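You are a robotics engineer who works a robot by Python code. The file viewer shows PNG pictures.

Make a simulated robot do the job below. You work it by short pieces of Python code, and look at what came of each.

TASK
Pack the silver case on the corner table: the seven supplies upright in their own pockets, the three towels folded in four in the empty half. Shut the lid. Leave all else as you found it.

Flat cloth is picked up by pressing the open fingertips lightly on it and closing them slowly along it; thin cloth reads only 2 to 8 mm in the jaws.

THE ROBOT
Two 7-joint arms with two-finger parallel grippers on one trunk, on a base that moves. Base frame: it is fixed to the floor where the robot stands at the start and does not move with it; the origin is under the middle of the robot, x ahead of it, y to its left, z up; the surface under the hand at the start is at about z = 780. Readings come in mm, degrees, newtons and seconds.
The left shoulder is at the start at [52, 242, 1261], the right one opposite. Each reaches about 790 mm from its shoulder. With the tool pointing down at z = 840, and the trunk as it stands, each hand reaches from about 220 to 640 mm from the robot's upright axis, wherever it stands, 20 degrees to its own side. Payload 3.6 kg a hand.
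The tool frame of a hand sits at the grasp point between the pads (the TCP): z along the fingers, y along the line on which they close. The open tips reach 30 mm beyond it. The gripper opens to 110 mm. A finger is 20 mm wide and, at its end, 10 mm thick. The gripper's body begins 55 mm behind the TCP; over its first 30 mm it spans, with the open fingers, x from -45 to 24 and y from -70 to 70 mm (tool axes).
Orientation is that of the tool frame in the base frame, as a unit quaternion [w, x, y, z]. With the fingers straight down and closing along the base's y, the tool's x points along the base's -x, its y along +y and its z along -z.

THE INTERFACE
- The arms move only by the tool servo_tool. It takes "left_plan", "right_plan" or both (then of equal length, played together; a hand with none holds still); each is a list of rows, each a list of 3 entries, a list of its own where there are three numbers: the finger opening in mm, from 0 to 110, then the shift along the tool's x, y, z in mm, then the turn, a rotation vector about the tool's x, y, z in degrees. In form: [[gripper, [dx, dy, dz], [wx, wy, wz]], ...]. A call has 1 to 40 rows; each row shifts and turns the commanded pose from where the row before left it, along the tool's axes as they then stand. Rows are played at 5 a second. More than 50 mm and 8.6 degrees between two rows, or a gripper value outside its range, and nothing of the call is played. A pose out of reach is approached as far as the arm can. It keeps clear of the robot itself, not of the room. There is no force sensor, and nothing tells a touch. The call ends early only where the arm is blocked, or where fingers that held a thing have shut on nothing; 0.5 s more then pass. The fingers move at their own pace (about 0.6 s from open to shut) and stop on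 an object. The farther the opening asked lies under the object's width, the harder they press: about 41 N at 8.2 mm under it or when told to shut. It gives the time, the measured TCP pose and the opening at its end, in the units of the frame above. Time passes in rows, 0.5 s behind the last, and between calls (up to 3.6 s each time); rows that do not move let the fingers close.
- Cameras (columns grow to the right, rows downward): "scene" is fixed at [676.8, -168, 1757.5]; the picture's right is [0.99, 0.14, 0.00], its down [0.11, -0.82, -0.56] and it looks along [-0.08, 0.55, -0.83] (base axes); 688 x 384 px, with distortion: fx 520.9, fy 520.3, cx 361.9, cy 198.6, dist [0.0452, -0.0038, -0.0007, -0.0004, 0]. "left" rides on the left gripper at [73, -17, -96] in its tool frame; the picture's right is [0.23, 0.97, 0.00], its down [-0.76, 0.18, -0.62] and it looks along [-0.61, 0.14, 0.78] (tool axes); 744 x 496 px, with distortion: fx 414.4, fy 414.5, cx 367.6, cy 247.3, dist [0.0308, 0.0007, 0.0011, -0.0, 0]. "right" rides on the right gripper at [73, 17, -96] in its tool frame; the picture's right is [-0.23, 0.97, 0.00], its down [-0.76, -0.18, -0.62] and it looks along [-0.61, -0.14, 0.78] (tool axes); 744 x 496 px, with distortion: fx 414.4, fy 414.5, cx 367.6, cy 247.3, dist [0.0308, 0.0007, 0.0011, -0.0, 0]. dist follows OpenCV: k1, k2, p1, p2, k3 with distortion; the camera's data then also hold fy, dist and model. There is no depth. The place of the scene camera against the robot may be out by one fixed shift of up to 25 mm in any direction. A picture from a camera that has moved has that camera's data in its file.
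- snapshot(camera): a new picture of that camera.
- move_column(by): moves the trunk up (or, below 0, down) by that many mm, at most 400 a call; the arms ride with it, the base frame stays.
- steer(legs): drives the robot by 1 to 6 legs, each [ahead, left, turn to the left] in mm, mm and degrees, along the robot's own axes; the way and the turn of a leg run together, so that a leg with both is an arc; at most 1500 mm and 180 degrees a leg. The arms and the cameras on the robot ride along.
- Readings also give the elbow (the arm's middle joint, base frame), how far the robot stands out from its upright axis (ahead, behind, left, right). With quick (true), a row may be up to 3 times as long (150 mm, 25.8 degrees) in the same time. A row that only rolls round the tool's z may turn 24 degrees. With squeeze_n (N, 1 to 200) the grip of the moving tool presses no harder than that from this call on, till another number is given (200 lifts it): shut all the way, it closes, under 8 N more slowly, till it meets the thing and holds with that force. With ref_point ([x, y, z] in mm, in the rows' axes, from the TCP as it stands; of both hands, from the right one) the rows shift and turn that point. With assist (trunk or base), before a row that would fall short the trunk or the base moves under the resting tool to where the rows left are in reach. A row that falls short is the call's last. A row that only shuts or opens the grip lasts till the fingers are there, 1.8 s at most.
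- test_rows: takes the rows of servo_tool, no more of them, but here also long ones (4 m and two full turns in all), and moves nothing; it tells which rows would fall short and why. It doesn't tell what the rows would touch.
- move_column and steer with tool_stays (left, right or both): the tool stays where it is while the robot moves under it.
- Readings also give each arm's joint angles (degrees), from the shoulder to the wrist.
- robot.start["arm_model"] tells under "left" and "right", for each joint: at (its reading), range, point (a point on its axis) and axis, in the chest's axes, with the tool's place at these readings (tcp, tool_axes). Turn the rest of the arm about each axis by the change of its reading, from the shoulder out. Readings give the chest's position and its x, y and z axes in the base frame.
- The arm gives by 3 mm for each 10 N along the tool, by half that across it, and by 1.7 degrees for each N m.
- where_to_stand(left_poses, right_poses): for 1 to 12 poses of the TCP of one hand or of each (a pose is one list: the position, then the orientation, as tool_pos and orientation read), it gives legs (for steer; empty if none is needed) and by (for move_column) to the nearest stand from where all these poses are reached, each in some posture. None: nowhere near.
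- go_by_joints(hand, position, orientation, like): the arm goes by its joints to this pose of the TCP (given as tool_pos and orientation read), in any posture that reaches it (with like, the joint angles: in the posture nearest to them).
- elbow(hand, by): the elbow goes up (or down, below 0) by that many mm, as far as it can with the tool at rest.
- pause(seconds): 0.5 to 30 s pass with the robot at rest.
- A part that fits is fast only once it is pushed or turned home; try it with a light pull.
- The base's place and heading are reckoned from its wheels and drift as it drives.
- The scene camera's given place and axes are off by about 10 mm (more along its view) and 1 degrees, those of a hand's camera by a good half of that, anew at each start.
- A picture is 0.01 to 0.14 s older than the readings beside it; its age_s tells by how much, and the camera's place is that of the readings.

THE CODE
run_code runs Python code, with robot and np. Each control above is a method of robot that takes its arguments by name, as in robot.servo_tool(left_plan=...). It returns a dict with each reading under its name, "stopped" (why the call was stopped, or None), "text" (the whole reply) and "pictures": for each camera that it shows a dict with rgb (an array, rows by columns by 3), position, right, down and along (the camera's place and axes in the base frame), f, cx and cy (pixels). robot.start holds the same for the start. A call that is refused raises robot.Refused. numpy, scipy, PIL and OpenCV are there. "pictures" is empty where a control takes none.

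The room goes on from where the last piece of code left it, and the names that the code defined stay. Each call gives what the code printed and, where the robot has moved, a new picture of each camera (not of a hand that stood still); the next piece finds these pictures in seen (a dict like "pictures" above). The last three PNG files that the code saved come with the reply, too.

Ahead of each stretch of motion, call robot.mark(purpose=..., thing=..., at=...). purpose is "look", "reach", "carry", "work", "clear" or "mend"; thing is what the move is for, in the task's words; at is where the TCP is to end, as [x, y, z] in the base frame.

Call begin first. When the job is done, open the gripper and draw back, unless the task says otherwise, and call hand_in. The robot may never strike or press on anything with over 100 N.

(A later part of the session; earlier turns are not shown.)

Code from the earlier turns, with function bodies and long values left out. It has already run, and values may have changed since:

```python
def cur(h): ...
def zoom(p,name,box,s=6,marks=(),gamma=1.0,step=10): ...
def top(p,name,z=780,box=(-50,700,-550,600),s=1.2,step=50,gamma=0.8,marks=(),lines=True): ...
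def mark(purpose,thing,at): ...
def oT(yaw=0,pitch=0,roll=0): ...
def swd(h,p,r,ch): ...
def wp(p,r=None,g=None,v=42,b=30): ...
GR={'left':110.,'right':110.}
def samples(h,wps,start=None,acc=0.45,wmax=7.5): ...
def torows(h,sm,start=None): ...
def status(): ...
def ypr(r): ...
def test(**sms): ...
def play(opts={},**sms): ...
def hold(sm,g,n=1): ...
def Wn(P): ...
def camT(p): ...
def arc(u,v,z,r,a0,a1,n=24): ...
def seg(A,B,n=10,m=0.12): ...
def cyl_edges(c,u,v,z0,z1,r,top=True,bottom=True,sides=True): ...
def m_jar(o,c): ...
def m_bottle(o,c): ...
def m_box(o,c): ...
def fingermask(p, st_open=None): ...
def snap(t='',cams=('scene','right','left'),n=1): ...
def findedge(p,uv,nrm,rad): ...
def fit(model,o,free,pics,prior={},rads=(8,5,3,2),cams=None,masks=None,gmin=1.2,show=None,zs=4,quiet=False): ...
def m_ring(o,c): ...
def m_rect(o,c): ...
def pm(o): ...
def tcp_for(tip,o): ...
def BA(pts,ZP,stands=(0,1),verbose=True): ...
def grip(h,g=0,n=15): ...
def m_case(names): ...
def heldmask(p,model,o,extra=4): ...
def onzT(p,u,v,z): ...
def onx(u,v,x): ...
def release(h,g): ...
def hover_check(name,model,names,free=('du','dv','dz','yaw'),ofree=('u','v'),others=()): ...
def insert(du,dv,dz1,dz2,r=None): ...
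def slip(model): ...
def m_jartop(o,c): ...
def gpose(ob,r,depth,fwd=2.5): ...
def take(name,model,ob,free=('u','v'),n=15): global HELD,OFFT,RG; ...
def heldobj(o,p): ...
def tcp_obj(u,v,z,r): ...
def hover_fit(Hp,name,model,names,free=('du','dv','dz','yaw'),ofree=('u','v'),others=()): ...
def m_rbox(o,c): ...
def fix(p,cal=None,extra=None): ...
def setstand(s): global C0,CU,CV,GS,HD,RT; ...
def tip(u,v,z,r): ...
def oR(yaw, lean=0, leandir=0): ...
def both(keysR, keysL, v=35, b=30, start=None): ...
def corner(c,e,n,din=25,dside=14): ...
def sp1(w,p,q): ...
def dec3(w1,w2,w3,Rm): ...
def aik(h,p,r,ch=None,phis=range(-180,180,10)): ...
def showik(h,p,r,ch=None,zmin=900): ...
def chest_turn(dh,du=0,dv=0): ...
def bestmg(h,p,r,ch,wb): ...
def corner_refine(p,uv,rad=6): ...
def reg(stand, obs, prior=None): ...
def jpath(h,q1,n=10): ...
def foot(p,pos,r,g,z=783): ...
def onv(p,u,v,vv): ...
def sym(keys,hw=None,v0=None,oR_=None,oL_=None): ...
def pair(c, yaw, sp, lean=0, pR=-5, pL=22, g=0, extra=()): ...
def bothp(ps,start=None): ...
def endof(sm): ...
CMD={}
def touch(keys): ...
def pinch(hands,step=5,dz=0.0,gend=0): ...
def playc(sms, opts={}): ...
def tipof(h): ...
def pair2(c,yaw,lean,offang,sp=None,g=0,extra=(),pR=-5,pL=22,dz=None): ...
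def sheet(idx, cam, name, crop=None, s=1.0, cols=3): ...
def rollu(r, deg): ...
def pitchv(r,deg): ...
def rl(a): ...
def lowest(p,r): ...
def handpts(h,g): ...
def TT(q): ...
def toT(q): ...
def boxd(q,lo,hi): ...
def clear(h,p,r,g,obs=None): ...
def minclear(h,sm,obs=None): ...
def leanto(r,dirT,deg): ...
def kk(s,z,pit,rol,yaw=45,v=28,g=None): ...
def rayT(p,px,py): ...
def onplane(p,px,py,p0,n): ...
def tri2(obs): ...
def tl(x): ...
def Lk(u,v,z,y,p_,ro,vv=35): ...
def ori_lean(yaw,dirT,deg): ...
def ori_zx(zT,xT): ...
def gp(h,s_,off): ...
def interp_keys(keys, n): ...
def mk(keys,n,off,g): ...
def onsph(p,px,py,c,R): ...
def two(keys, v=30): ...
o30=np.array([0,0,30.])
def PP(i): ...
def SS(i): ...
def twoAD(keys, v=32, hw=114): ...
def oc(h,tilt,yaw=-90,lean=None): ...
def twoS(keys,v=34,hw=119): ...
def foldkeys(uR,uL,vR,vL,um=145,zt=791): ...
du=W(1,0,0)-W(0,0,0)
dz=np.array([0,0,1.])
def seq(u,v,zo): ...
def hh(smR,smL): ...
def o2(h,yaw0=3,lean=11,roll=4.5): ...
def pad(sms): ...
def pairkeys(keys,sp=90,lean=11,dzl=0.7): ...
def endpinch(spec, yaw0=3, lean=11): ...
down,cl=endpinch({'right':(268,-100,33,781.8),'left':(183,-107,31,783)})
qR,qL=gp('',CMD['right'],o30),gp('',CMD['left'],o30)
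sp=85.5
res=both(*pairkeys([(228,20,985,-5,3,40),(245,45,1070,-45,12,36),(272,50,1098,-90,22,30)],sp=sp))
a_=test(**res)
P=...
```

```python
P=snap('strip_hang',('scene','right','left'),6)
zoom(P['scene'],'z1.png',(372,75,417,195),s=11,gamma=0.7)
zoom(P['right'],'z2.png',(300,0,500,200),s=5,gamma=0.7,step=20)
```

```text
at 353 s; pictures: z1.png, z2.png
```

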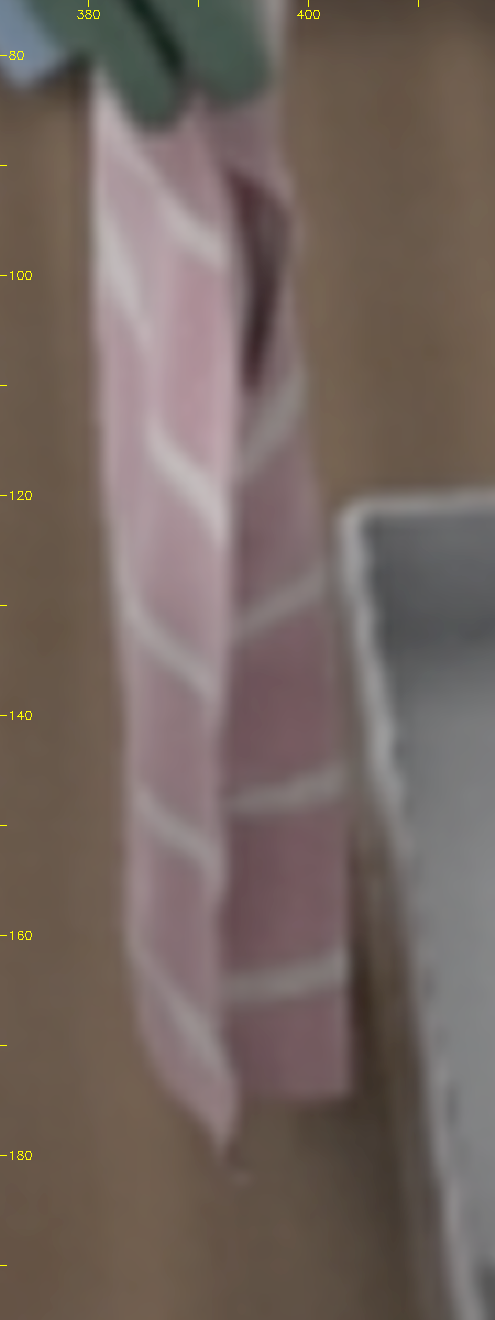

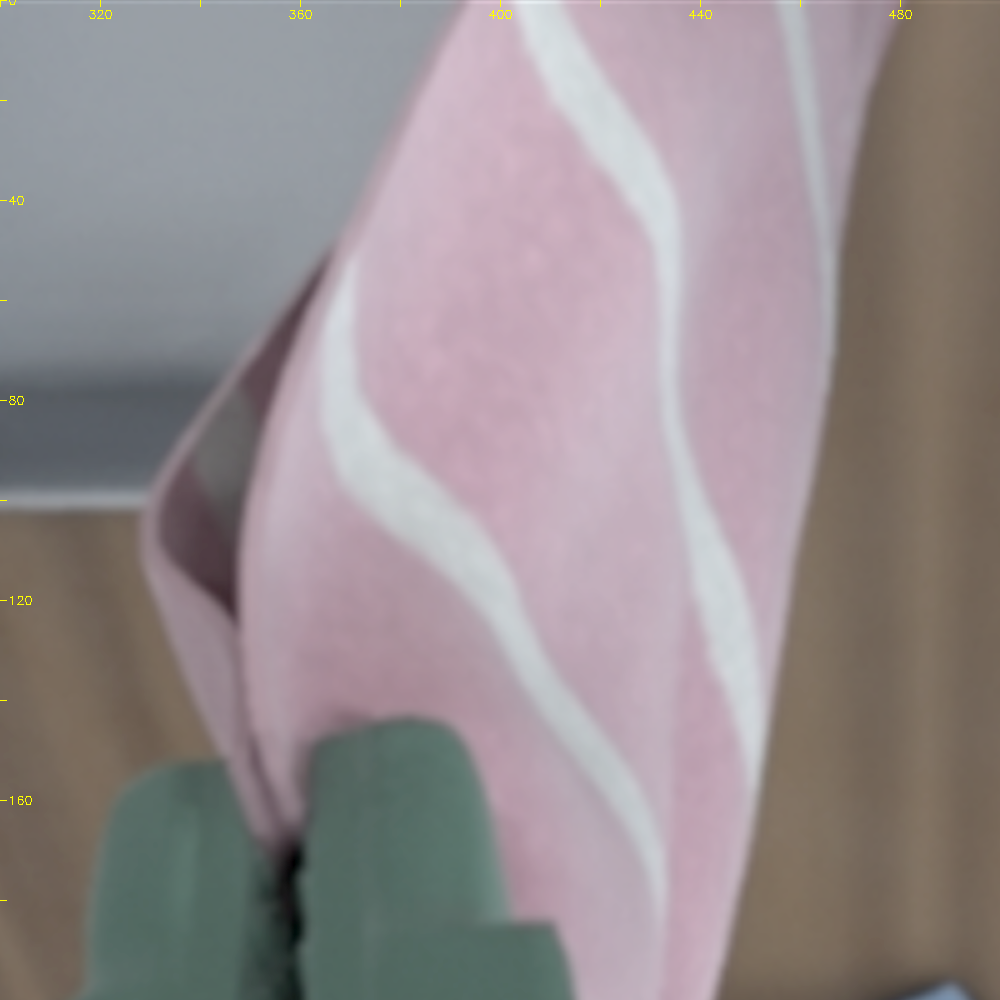

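```python
base={h:(cur(h)[0],cur(h)[1]) for h in('right','left')}
sh={h:[(base[h][0]+du*d,base[h][1],0.) for d in(-55,0,-55,0,-55,-10)] for h in base}
mark('work','pink towel',sh['right'][-1][0])
rr=play({'quick':True},**sh); status()
P=snap('strip_shaken',('scene','right','left'),1)
P=snap('strip_shaken',('scene','right','left'),1)
zoom(P['scene'],'z1.png',(355,65,425,205),s=9,gamma=0.7)
```

```text
right 6 rows; err [ 3.1  0.2 -2.1] 0.2 open 2.3
left 6 rows; err [ 4.6  0.5 -2.7] 0.2 open 2.3
right [ 253.5    2.9 1122.8] yaw/pitch/roll [ 90.6  10.6 -22.2] open 2.3 q [ 125.   16.  -79.   91. -124.  111.  130.] elb [ 114. -300. 1208.]
left [ 255.7   98.4 1123.8] yaw/pitch/roll [-89.9  11.   21.8] open 2.3 q [ 119.   30.  -71.   98.  131. -118.   16.] elb [  79.  375. 1174.]
chest [-197.5   -8.5 1095. ] t 355.9
at 357 s; pictures: scene, right, left, z1.png
```

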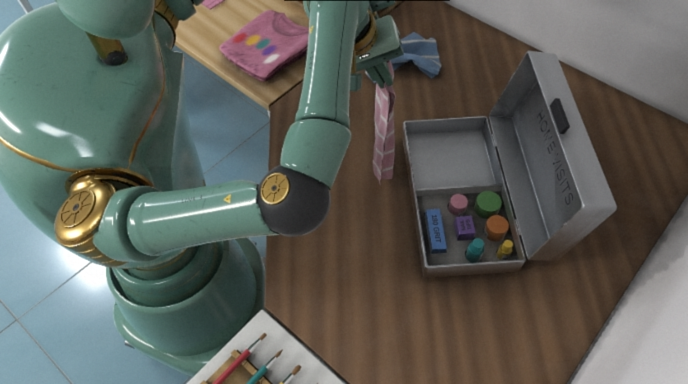

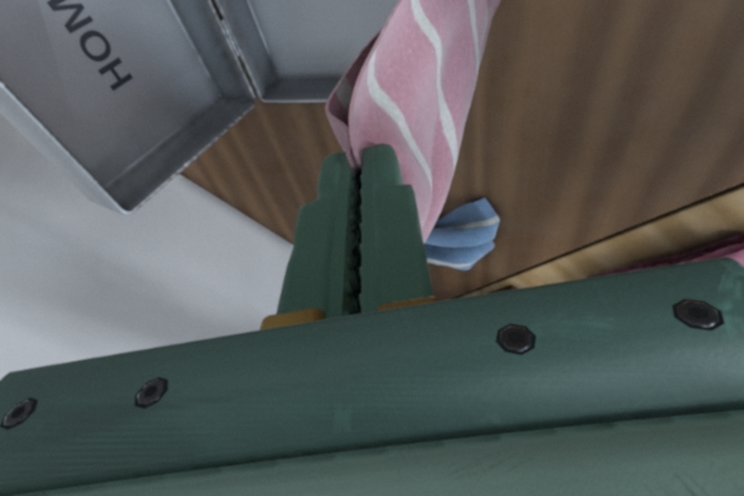

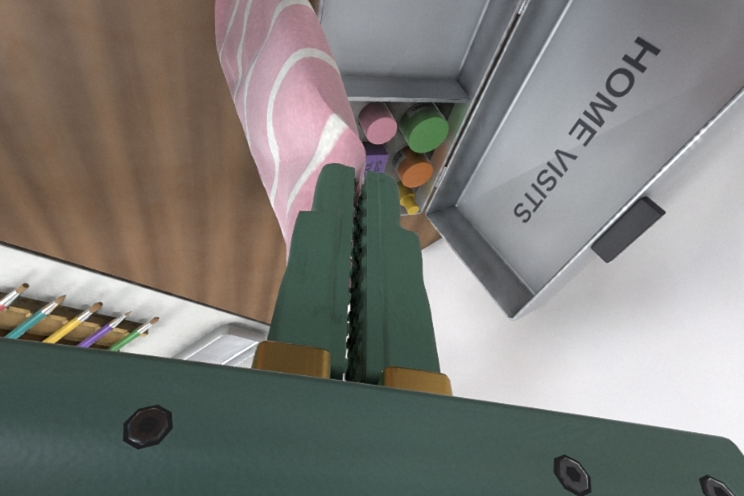

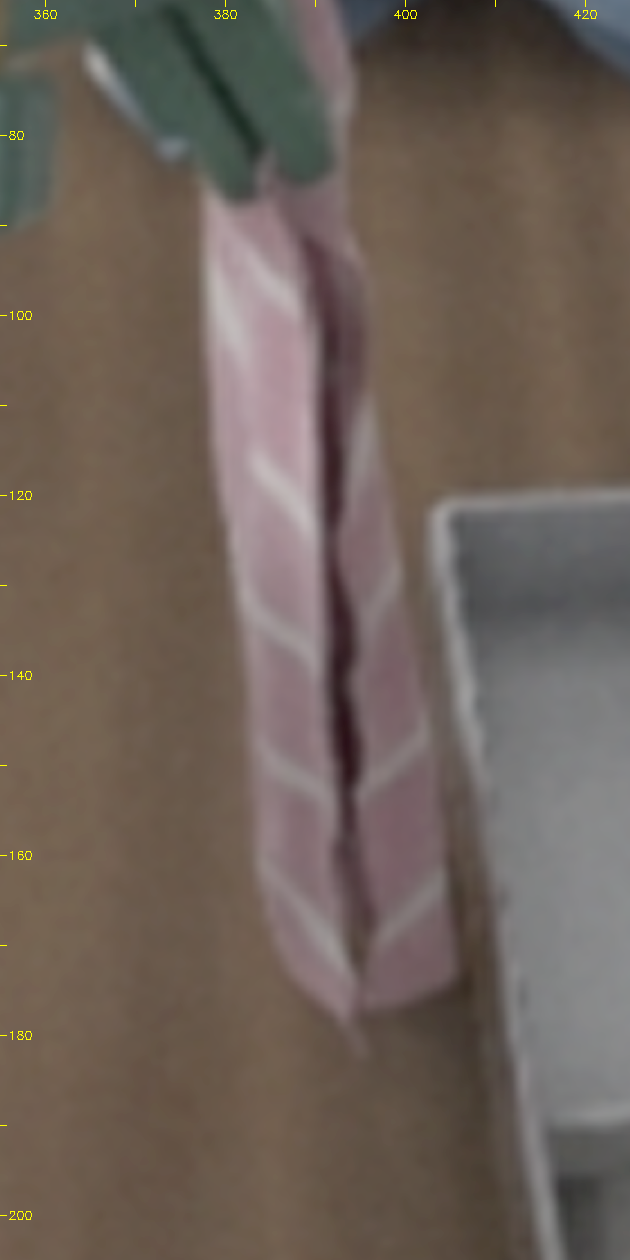

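```python
for px,py,v in [(395.5,182,-15),(395,177,-5),(405.5,173,12)]: print(np.round(onv(P['scene'],px,py,v)))
res=both(*pairkeys([(300,58,1108,-90,25,30),(356,60,1108,-90,29,25,15),(357,60,1062,-90,29,22)],sp=sp))
a_=test(**res); print(min(hh(res['right'],res['left'])))
if 'every row' in a_['text']:
    mark('carry','pink towel',res['right'][-1][0])
    rr=play(**res); status()
    P=snap('strip_in',('scene','right','left'),1)
    P=snap('strip_in',('scene','right','left'),1)
    zoom(P['scene'],'z1.png',(390,65,500,205),s=7,gamma=0.7)
```

```text
[291. -15. 818.]
[291.  -5. 823.]
[317.  12. 811.]
8 rows; test: every row is in reach
28
right 8 rows; err [-3.1 -0.6  2.6] 0.39 open 2.3
left 8 rows; err [-3.3 -0.2  3.2] 0.59 open 2.3
right [ 339.7   11.  1090.4] yaw/pitch/roll [ 89.8  11.2 -28.7] open 2.3 q [ 120.   12.  -82.   78. -130.  100.  126.] elb [ 128. -277. 1179.]
left [ 339.4  108.3 1091.7] yaw/pitch/roll [-90.6  10.5  29.1] open 2.3 q [ 108.   26.  -66.   87.  110. -112.   -0.] elb [  99.  355. 1126.]
chest [-198.4   -8.5 1096.4] t 360.8
at 362 s; pictures: scene, right, left, z1.png
```

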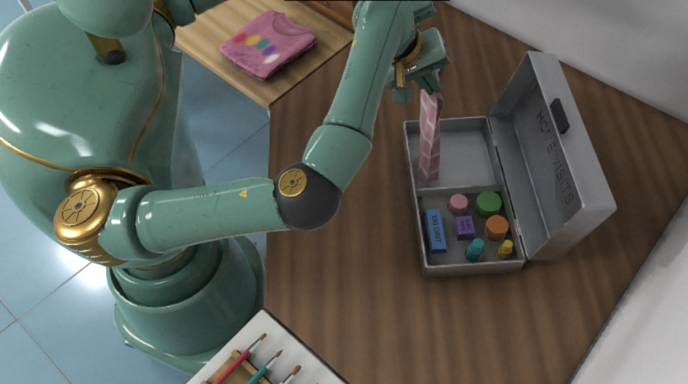

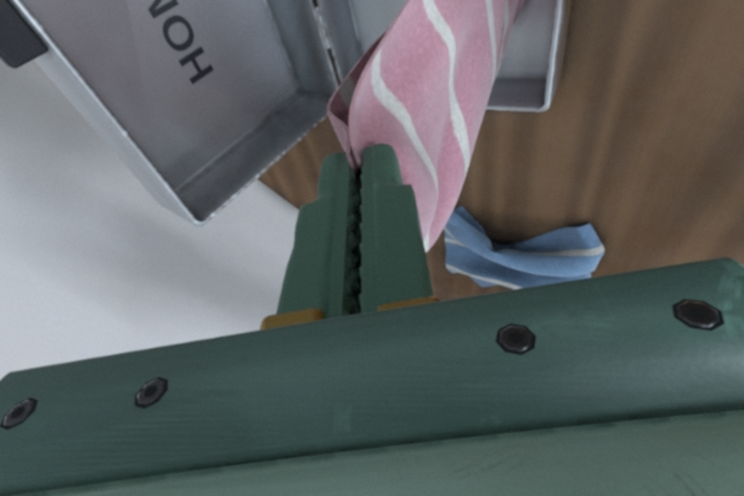

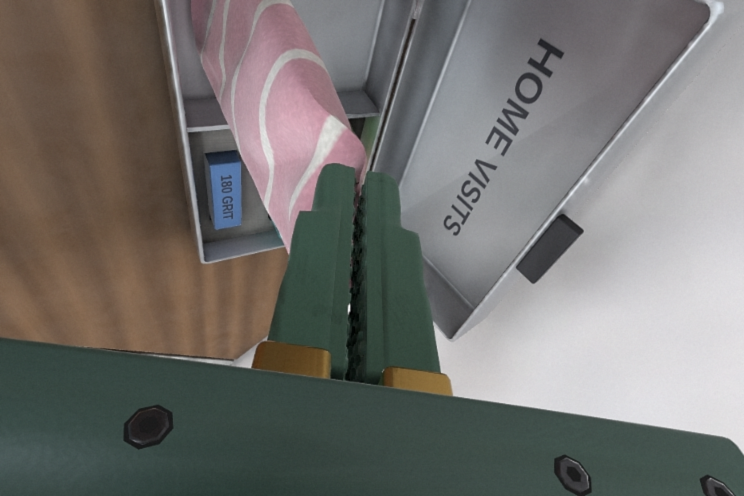

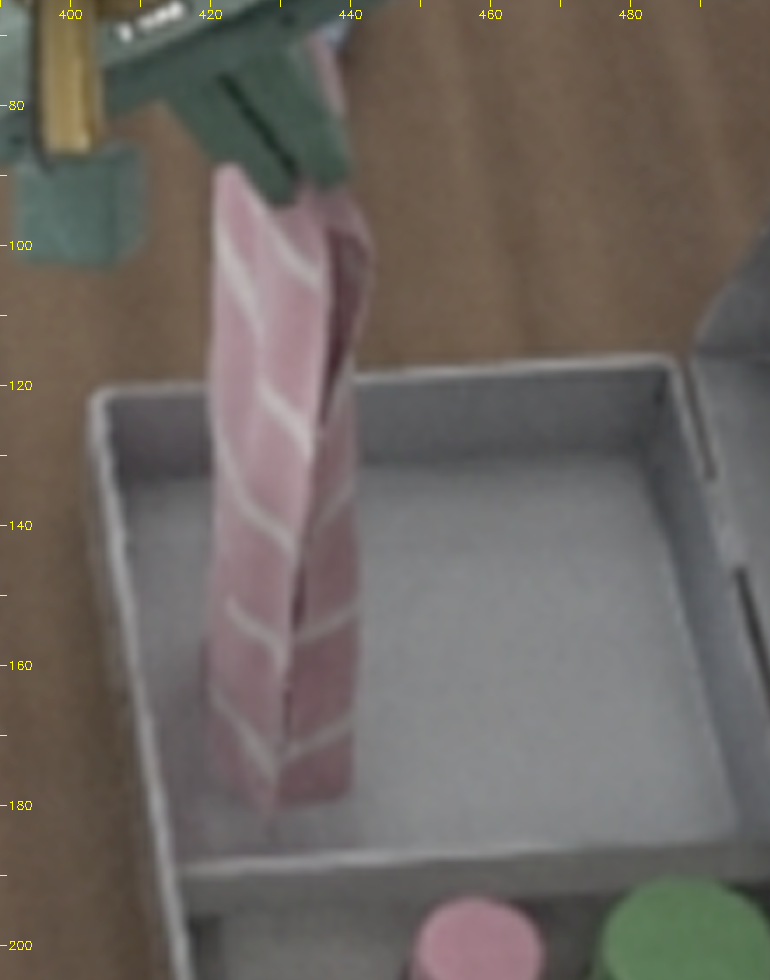

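```python
for z in (790,800,810): print(np.round(onzT(P['scene'],428,181,z)),np.round(onzT(P['scene'],440,178,z)))
res=both(*pairkeys([(366,60,1046,-90,30,20,10),(398,59,1022,-90,32,24),(505,56,903,-90,43,28)],sp=sp))
a_=test(**res); print(min(hh(res['right'],res['left'])),minclear('right',res['right'])['lid'])
if 'every row' in a_['text']:
    mark('work','pink towel',res['right'][-1][0])
    rr=play(**res); status()
    P=snap('strip_half',('scene','right','left'),2)
    zoom(P['scene'],'z1.png',(395,95,525,205),s=8,gamma=0.7)
```

```text
[369.   1. 790.] [397.   8. 790.]
[366.  -5. 800.] [394.   1. 800.]
[364. -12. 810.] [392.  -6. 810.]
11 rows; test: every row is in reach
29 (33, 10)
right 11 rows; err [ 0.5 -0.5  0.9] 0.34 open 2.3
left 11 rows; err [-0.4 -0.9 -0.1] 0.18 open 2.3
right [485.4   7.  925.4] yaw/pitch/roll [ 90.   10.9 -43.3] open 2.3 q [  98.    2.  -83.   47. -143.   63.  124.] elb [ 138. -220. 1063.]
left [484.5 103.6 925.1] yaw/pitch/roll [-89.9  11.1  42.8] open 2.3 q [ 89.  13. -65.  58.  68. -69. -35.] elb [ 113.  291. 1025.]
chest [-198.5   -8.6 1096.5] t 364.5
at 364 s; pictures: scene, right, left, z1.png
```

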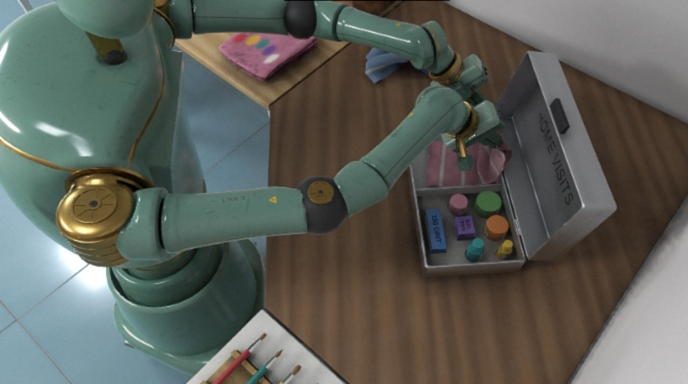

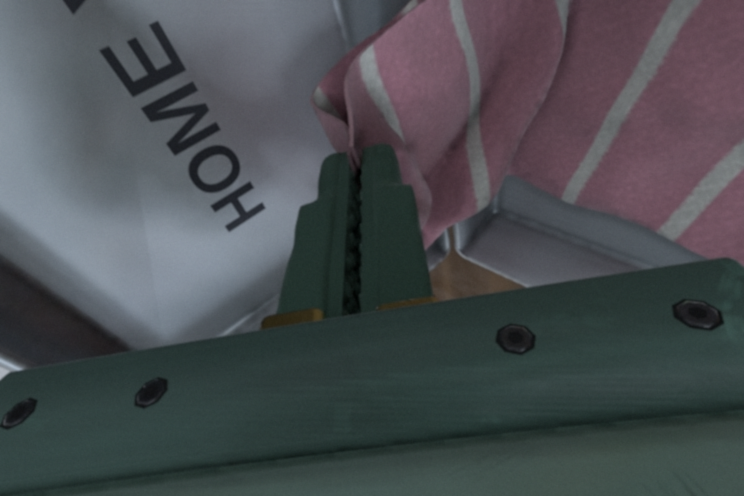

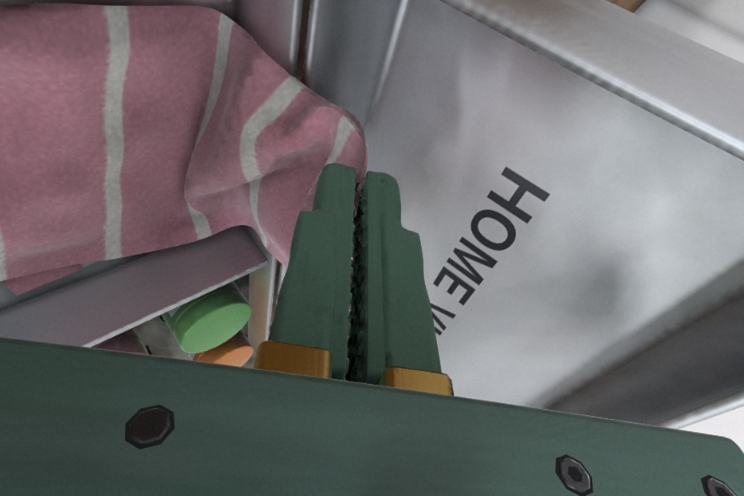

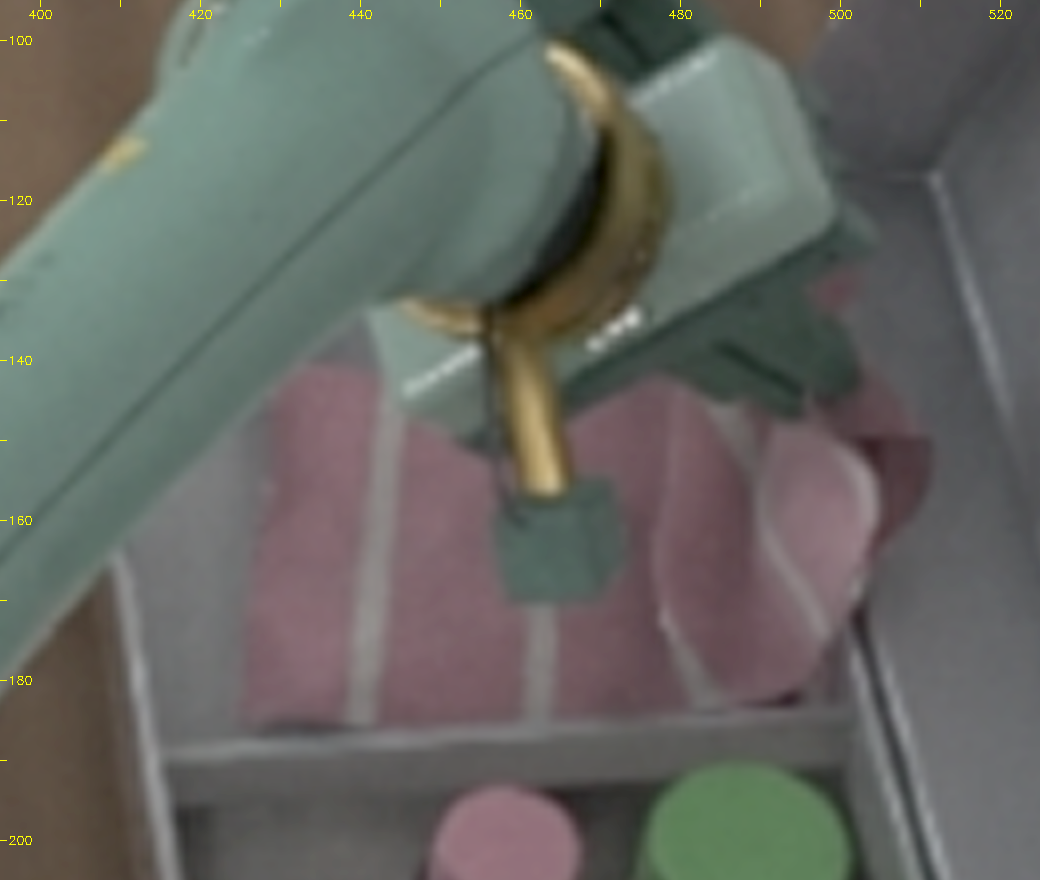

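```python
for px,py in [(425.5,185),(427,165),(430,142)]: print(np.round(onzT(P['scene'],px,py,789)))
print('crease side',np.round(onzT(P['left'],60,5,792)),np.round(onzT(P['right'],620,220,792)),'free',np.round(onzT(P['left'],110,257,789)),np.round(onzT(P['left'],15,293,786)))
```

```text
[362.  -8. 789.]
[373.  47. 789.]
[389. 114. 789.]
crease side [458. 110. 792.] [445. 111. 792.] free [445. -26. 789.] [401. -31. 786.]
at 364 s; pictures: none, as the robot has not moved
```

```python
top(P['scene'],'z1.png',z=790,box=(325,535,-60,160),s=4,step=20)
top(P['left'],'z2.png',z=790,box=(325,535,-60,160),s=4,step=20)
top(P['right'],'z3.png',z=790,box=(325,535,-60,160),s=4,step=20)
```

```text
at 364 s; pictures: z1.png, z2.png, z3.png
```

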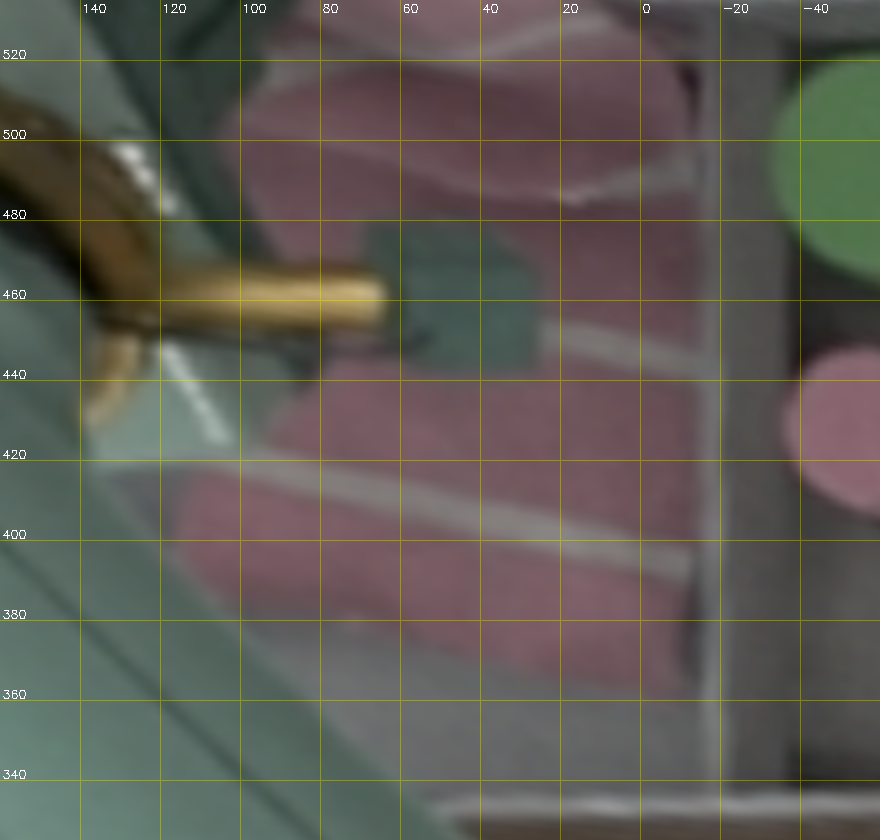

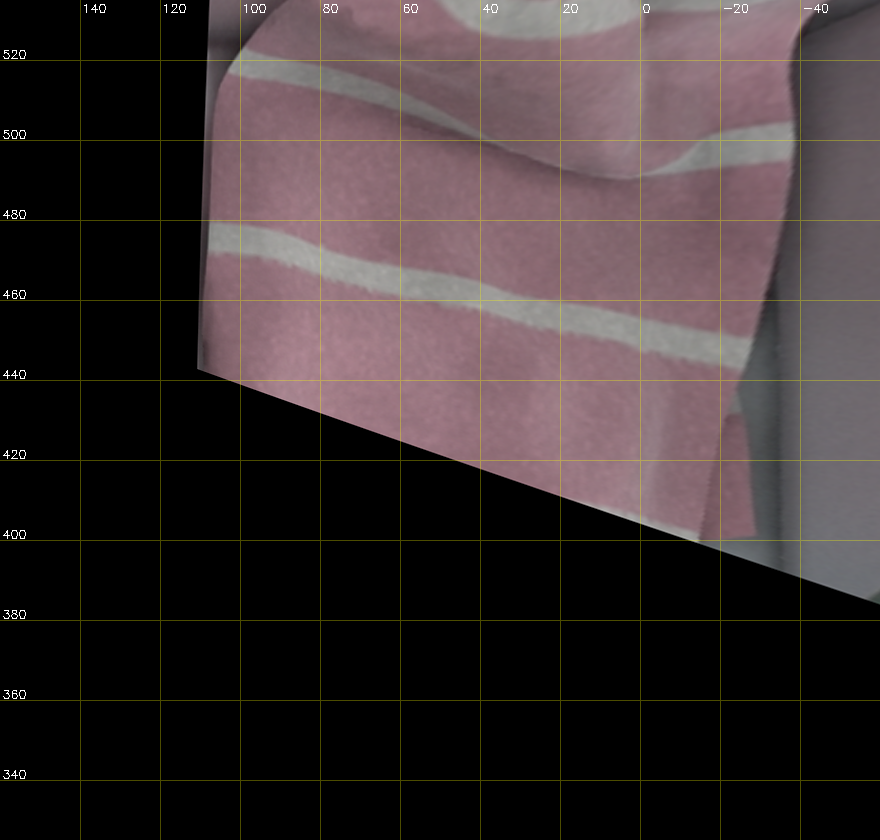

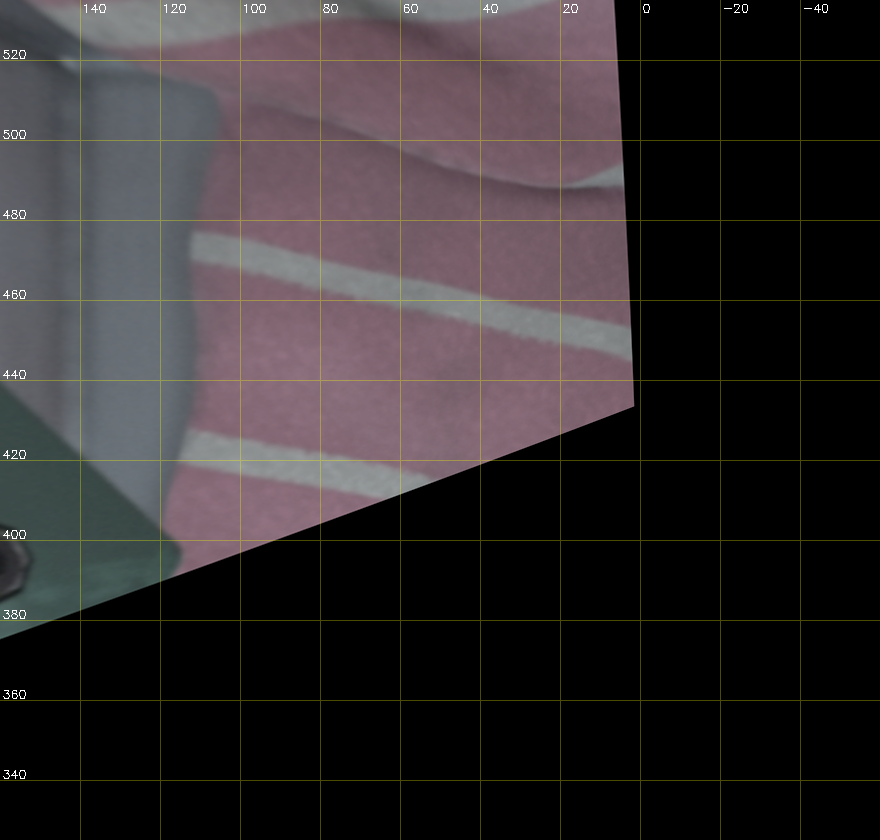

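```python
ky=[(440,54,1005,-90,34,38),(365,50,1104,-90,27,36),(300,46,1104,-90,18,26,20),(292,42,1052,-90,12,26,15),(262,42,1010,-90,8,28),(140,42,890,-90,2,32),(58,42,828,-90,0,28)]
res=both(*pairkeys(ky,sp=sp+2))
a_=test(**res); print(len(res['right']),min(hh(res['right'],res['left'])))
```

```text
24 rows; test: every row is in reach
24 29
at 364 s; pictures: scene
```

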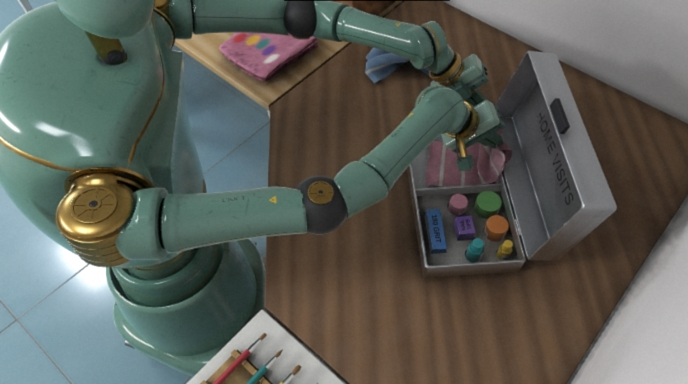

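```python
mark('mend','pink towel',res['right'][-1][0])
rr=play(**res); status()
P=snap('strip_table',('scene','right','left'),3)
top(P['scene'],'z1.png',z=785,box=(30,335,-70,170),s=3.2,step=20)
```

```text
right 24 rows; err [ 1.2  1.6 -0.9] 0.35 open 2.3
left 24 rows; err [ 0.7 -0.6 -3.2] 0.19 open 2.3
right [ 59.2  -5.9 856.5] yaw/pitch/roll [90.1 11.3 -0.1] open 2.3 q [  90.   21.  -87.  129. -138.  104.  166.] elb [ 123. -324. 1018.]
left [ 58.7  90.8 854.9] yaw/pitch/roll [-90.1  11.1   0.1] open 2.3 q [  85.   39.  -82.  138.  109. -105.   38.] elb [  54.  416. 1010.]
chest [-198.5   -8.5 1096.2] t 370.4
at 370 s; pictures: scene, right, left, z1.png
```

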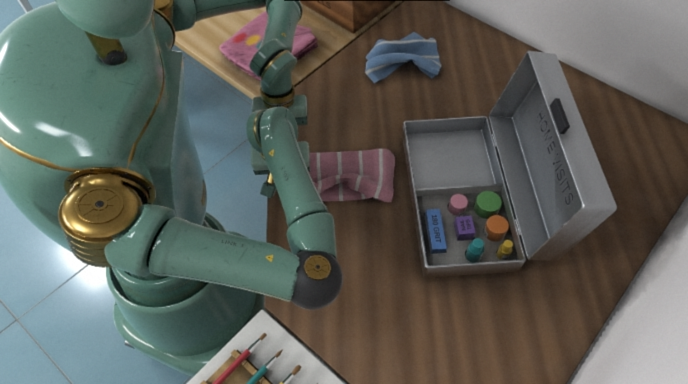

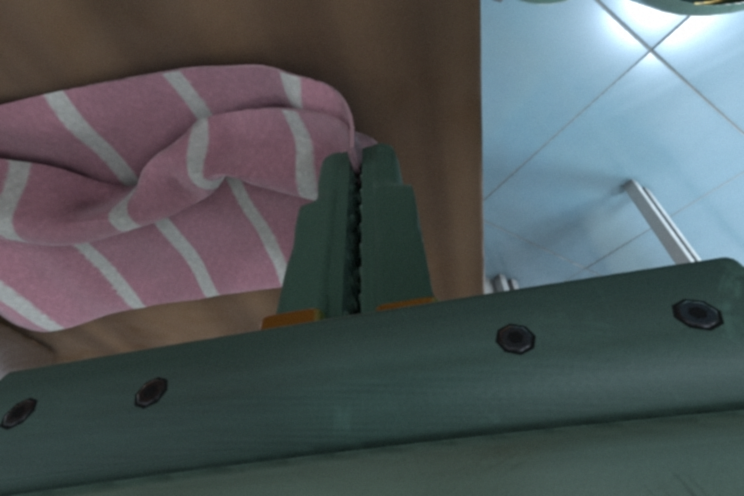

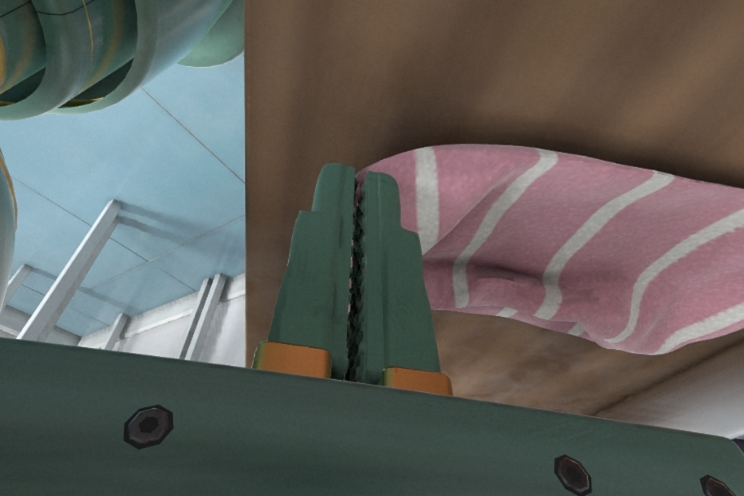

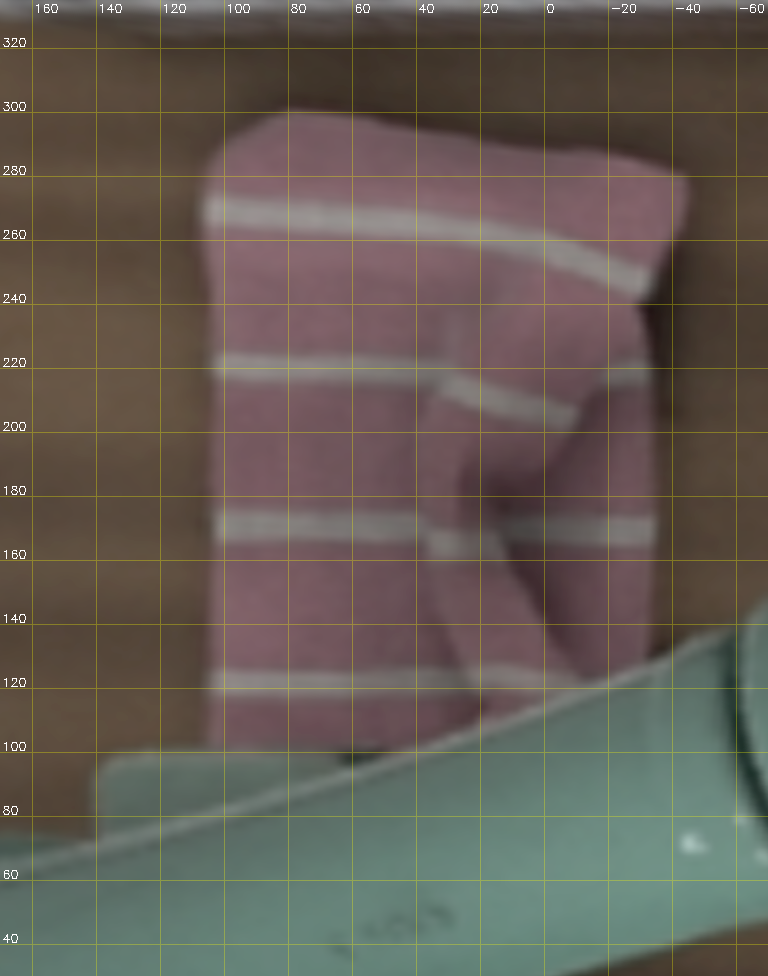

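```python
P=snap('strip_table',('scene','right','left'),8)
zoom(P['scene'],'z1.png',(310,140,410,215),s=12,gamma=0.6)
zoom(P['right'],'z2.png',(0,50,380,350),s=3,gamma=0.7,step=20)
zoom(P['left'],'z3.png',(400,130,744,380),s=3,gamma=0.8,step=20)
```

```text
at 370 s; pictures: z1.png, z2.png, z3.png
```

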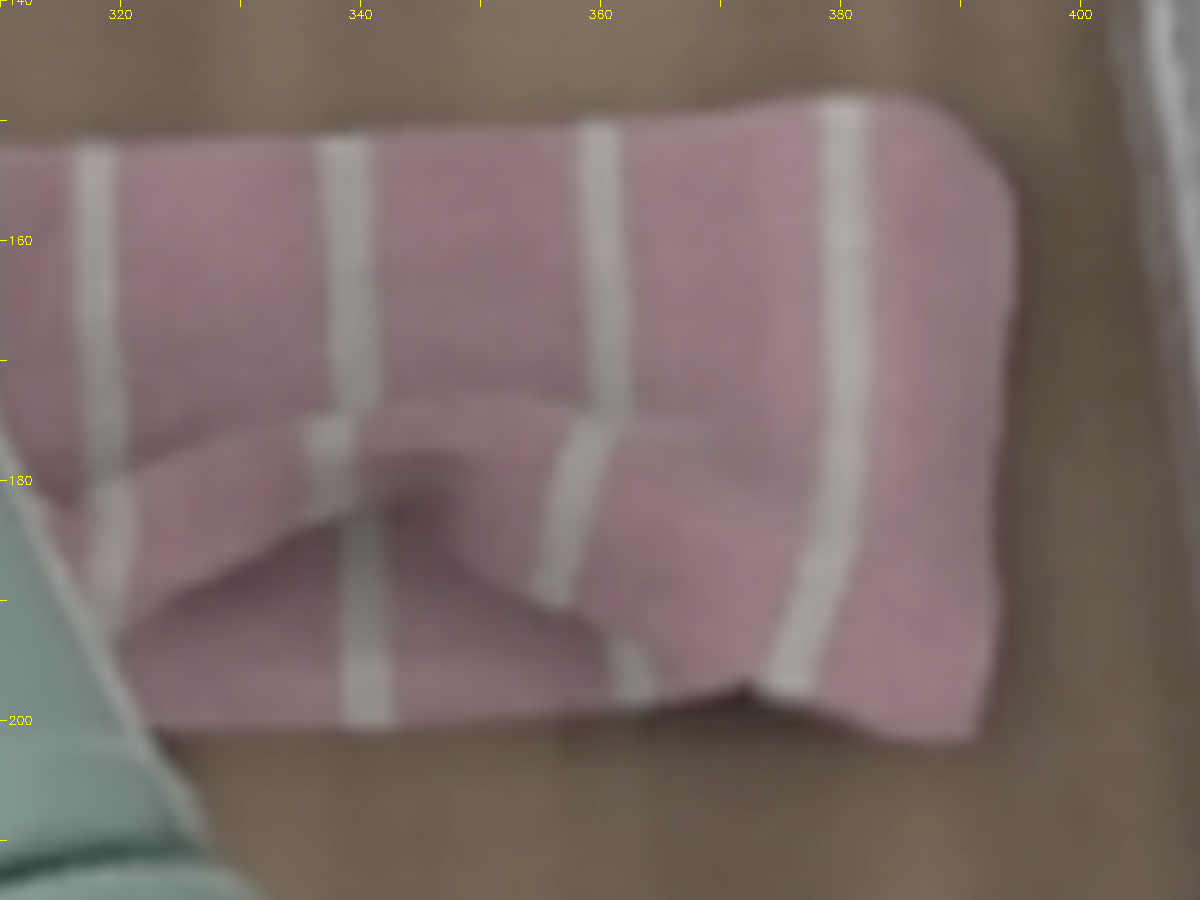

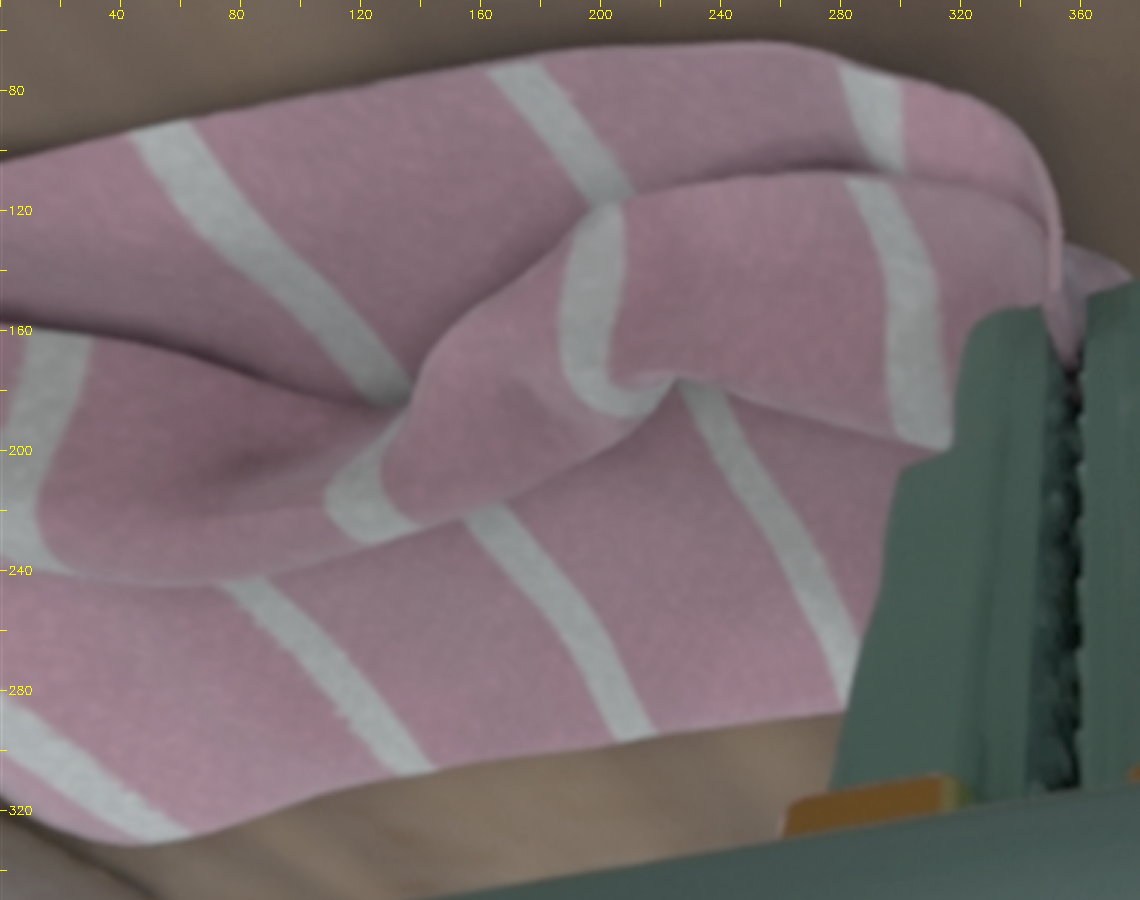

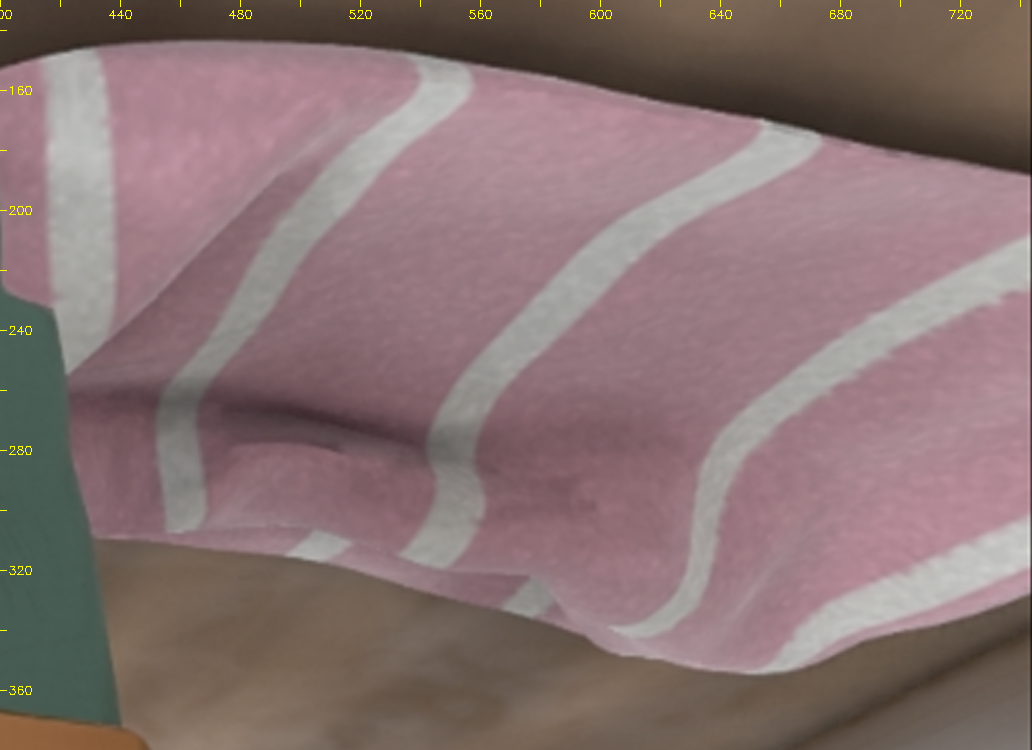

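```python
res=both(*pairkeys([(72,42,800,-90,0,18)],sp=sp+2))
for h in res:
    p,r,g=res[h][-1]; res[h]+=[(p-du*4,r,14.),(p-du*8+dz*6,r,28.)]
rN=oT(-180,0,0)
sR=samples('right',[wp(tip(68,-8,842,oT(-255,6,0)),oT(-255,6,0),33,v=20),wp(tip(72,-18,838,rN),rN,33,v=20)],start=res['right'][-1],wmax=8.2)
sL=samples('left',[wp(tip(90,100,858,oT(-95,8,0)),oT(-95,8,0),33,v=35),wp(tip(240,70,868,oT(-140,4,0)),oT(-140,4,0),33,v=35),wp(tip(266,-28,840,rN),rN,33,v=25)],start=res['left'][-1],wmax=8.2)
sR=sR[:3]+[sR[2]]*3+sR[3:]
res={'right':res['right']+sR,'left':res['left']+sL}
a_=test(**res); print(hh(res['right'],res['left']),minclear('left',res['left']))
```

```text
22 rows; test: every row is in reach
[30, 31, 32, 32, 32, 31, 29, 17, 16, 19, 29, 44, 62, 71, 67, 71, 63, 56, 52, 50, 51, 51] {'front': (53, 18), 'left': (114, 13), 'back': (198, 18), 'div': (55, 18), 'sup': (58, 18), 'tall': (151, 18), 'lid': (190, 18), 'table': (17, 2)}
at 370 s; pictures: scene
```

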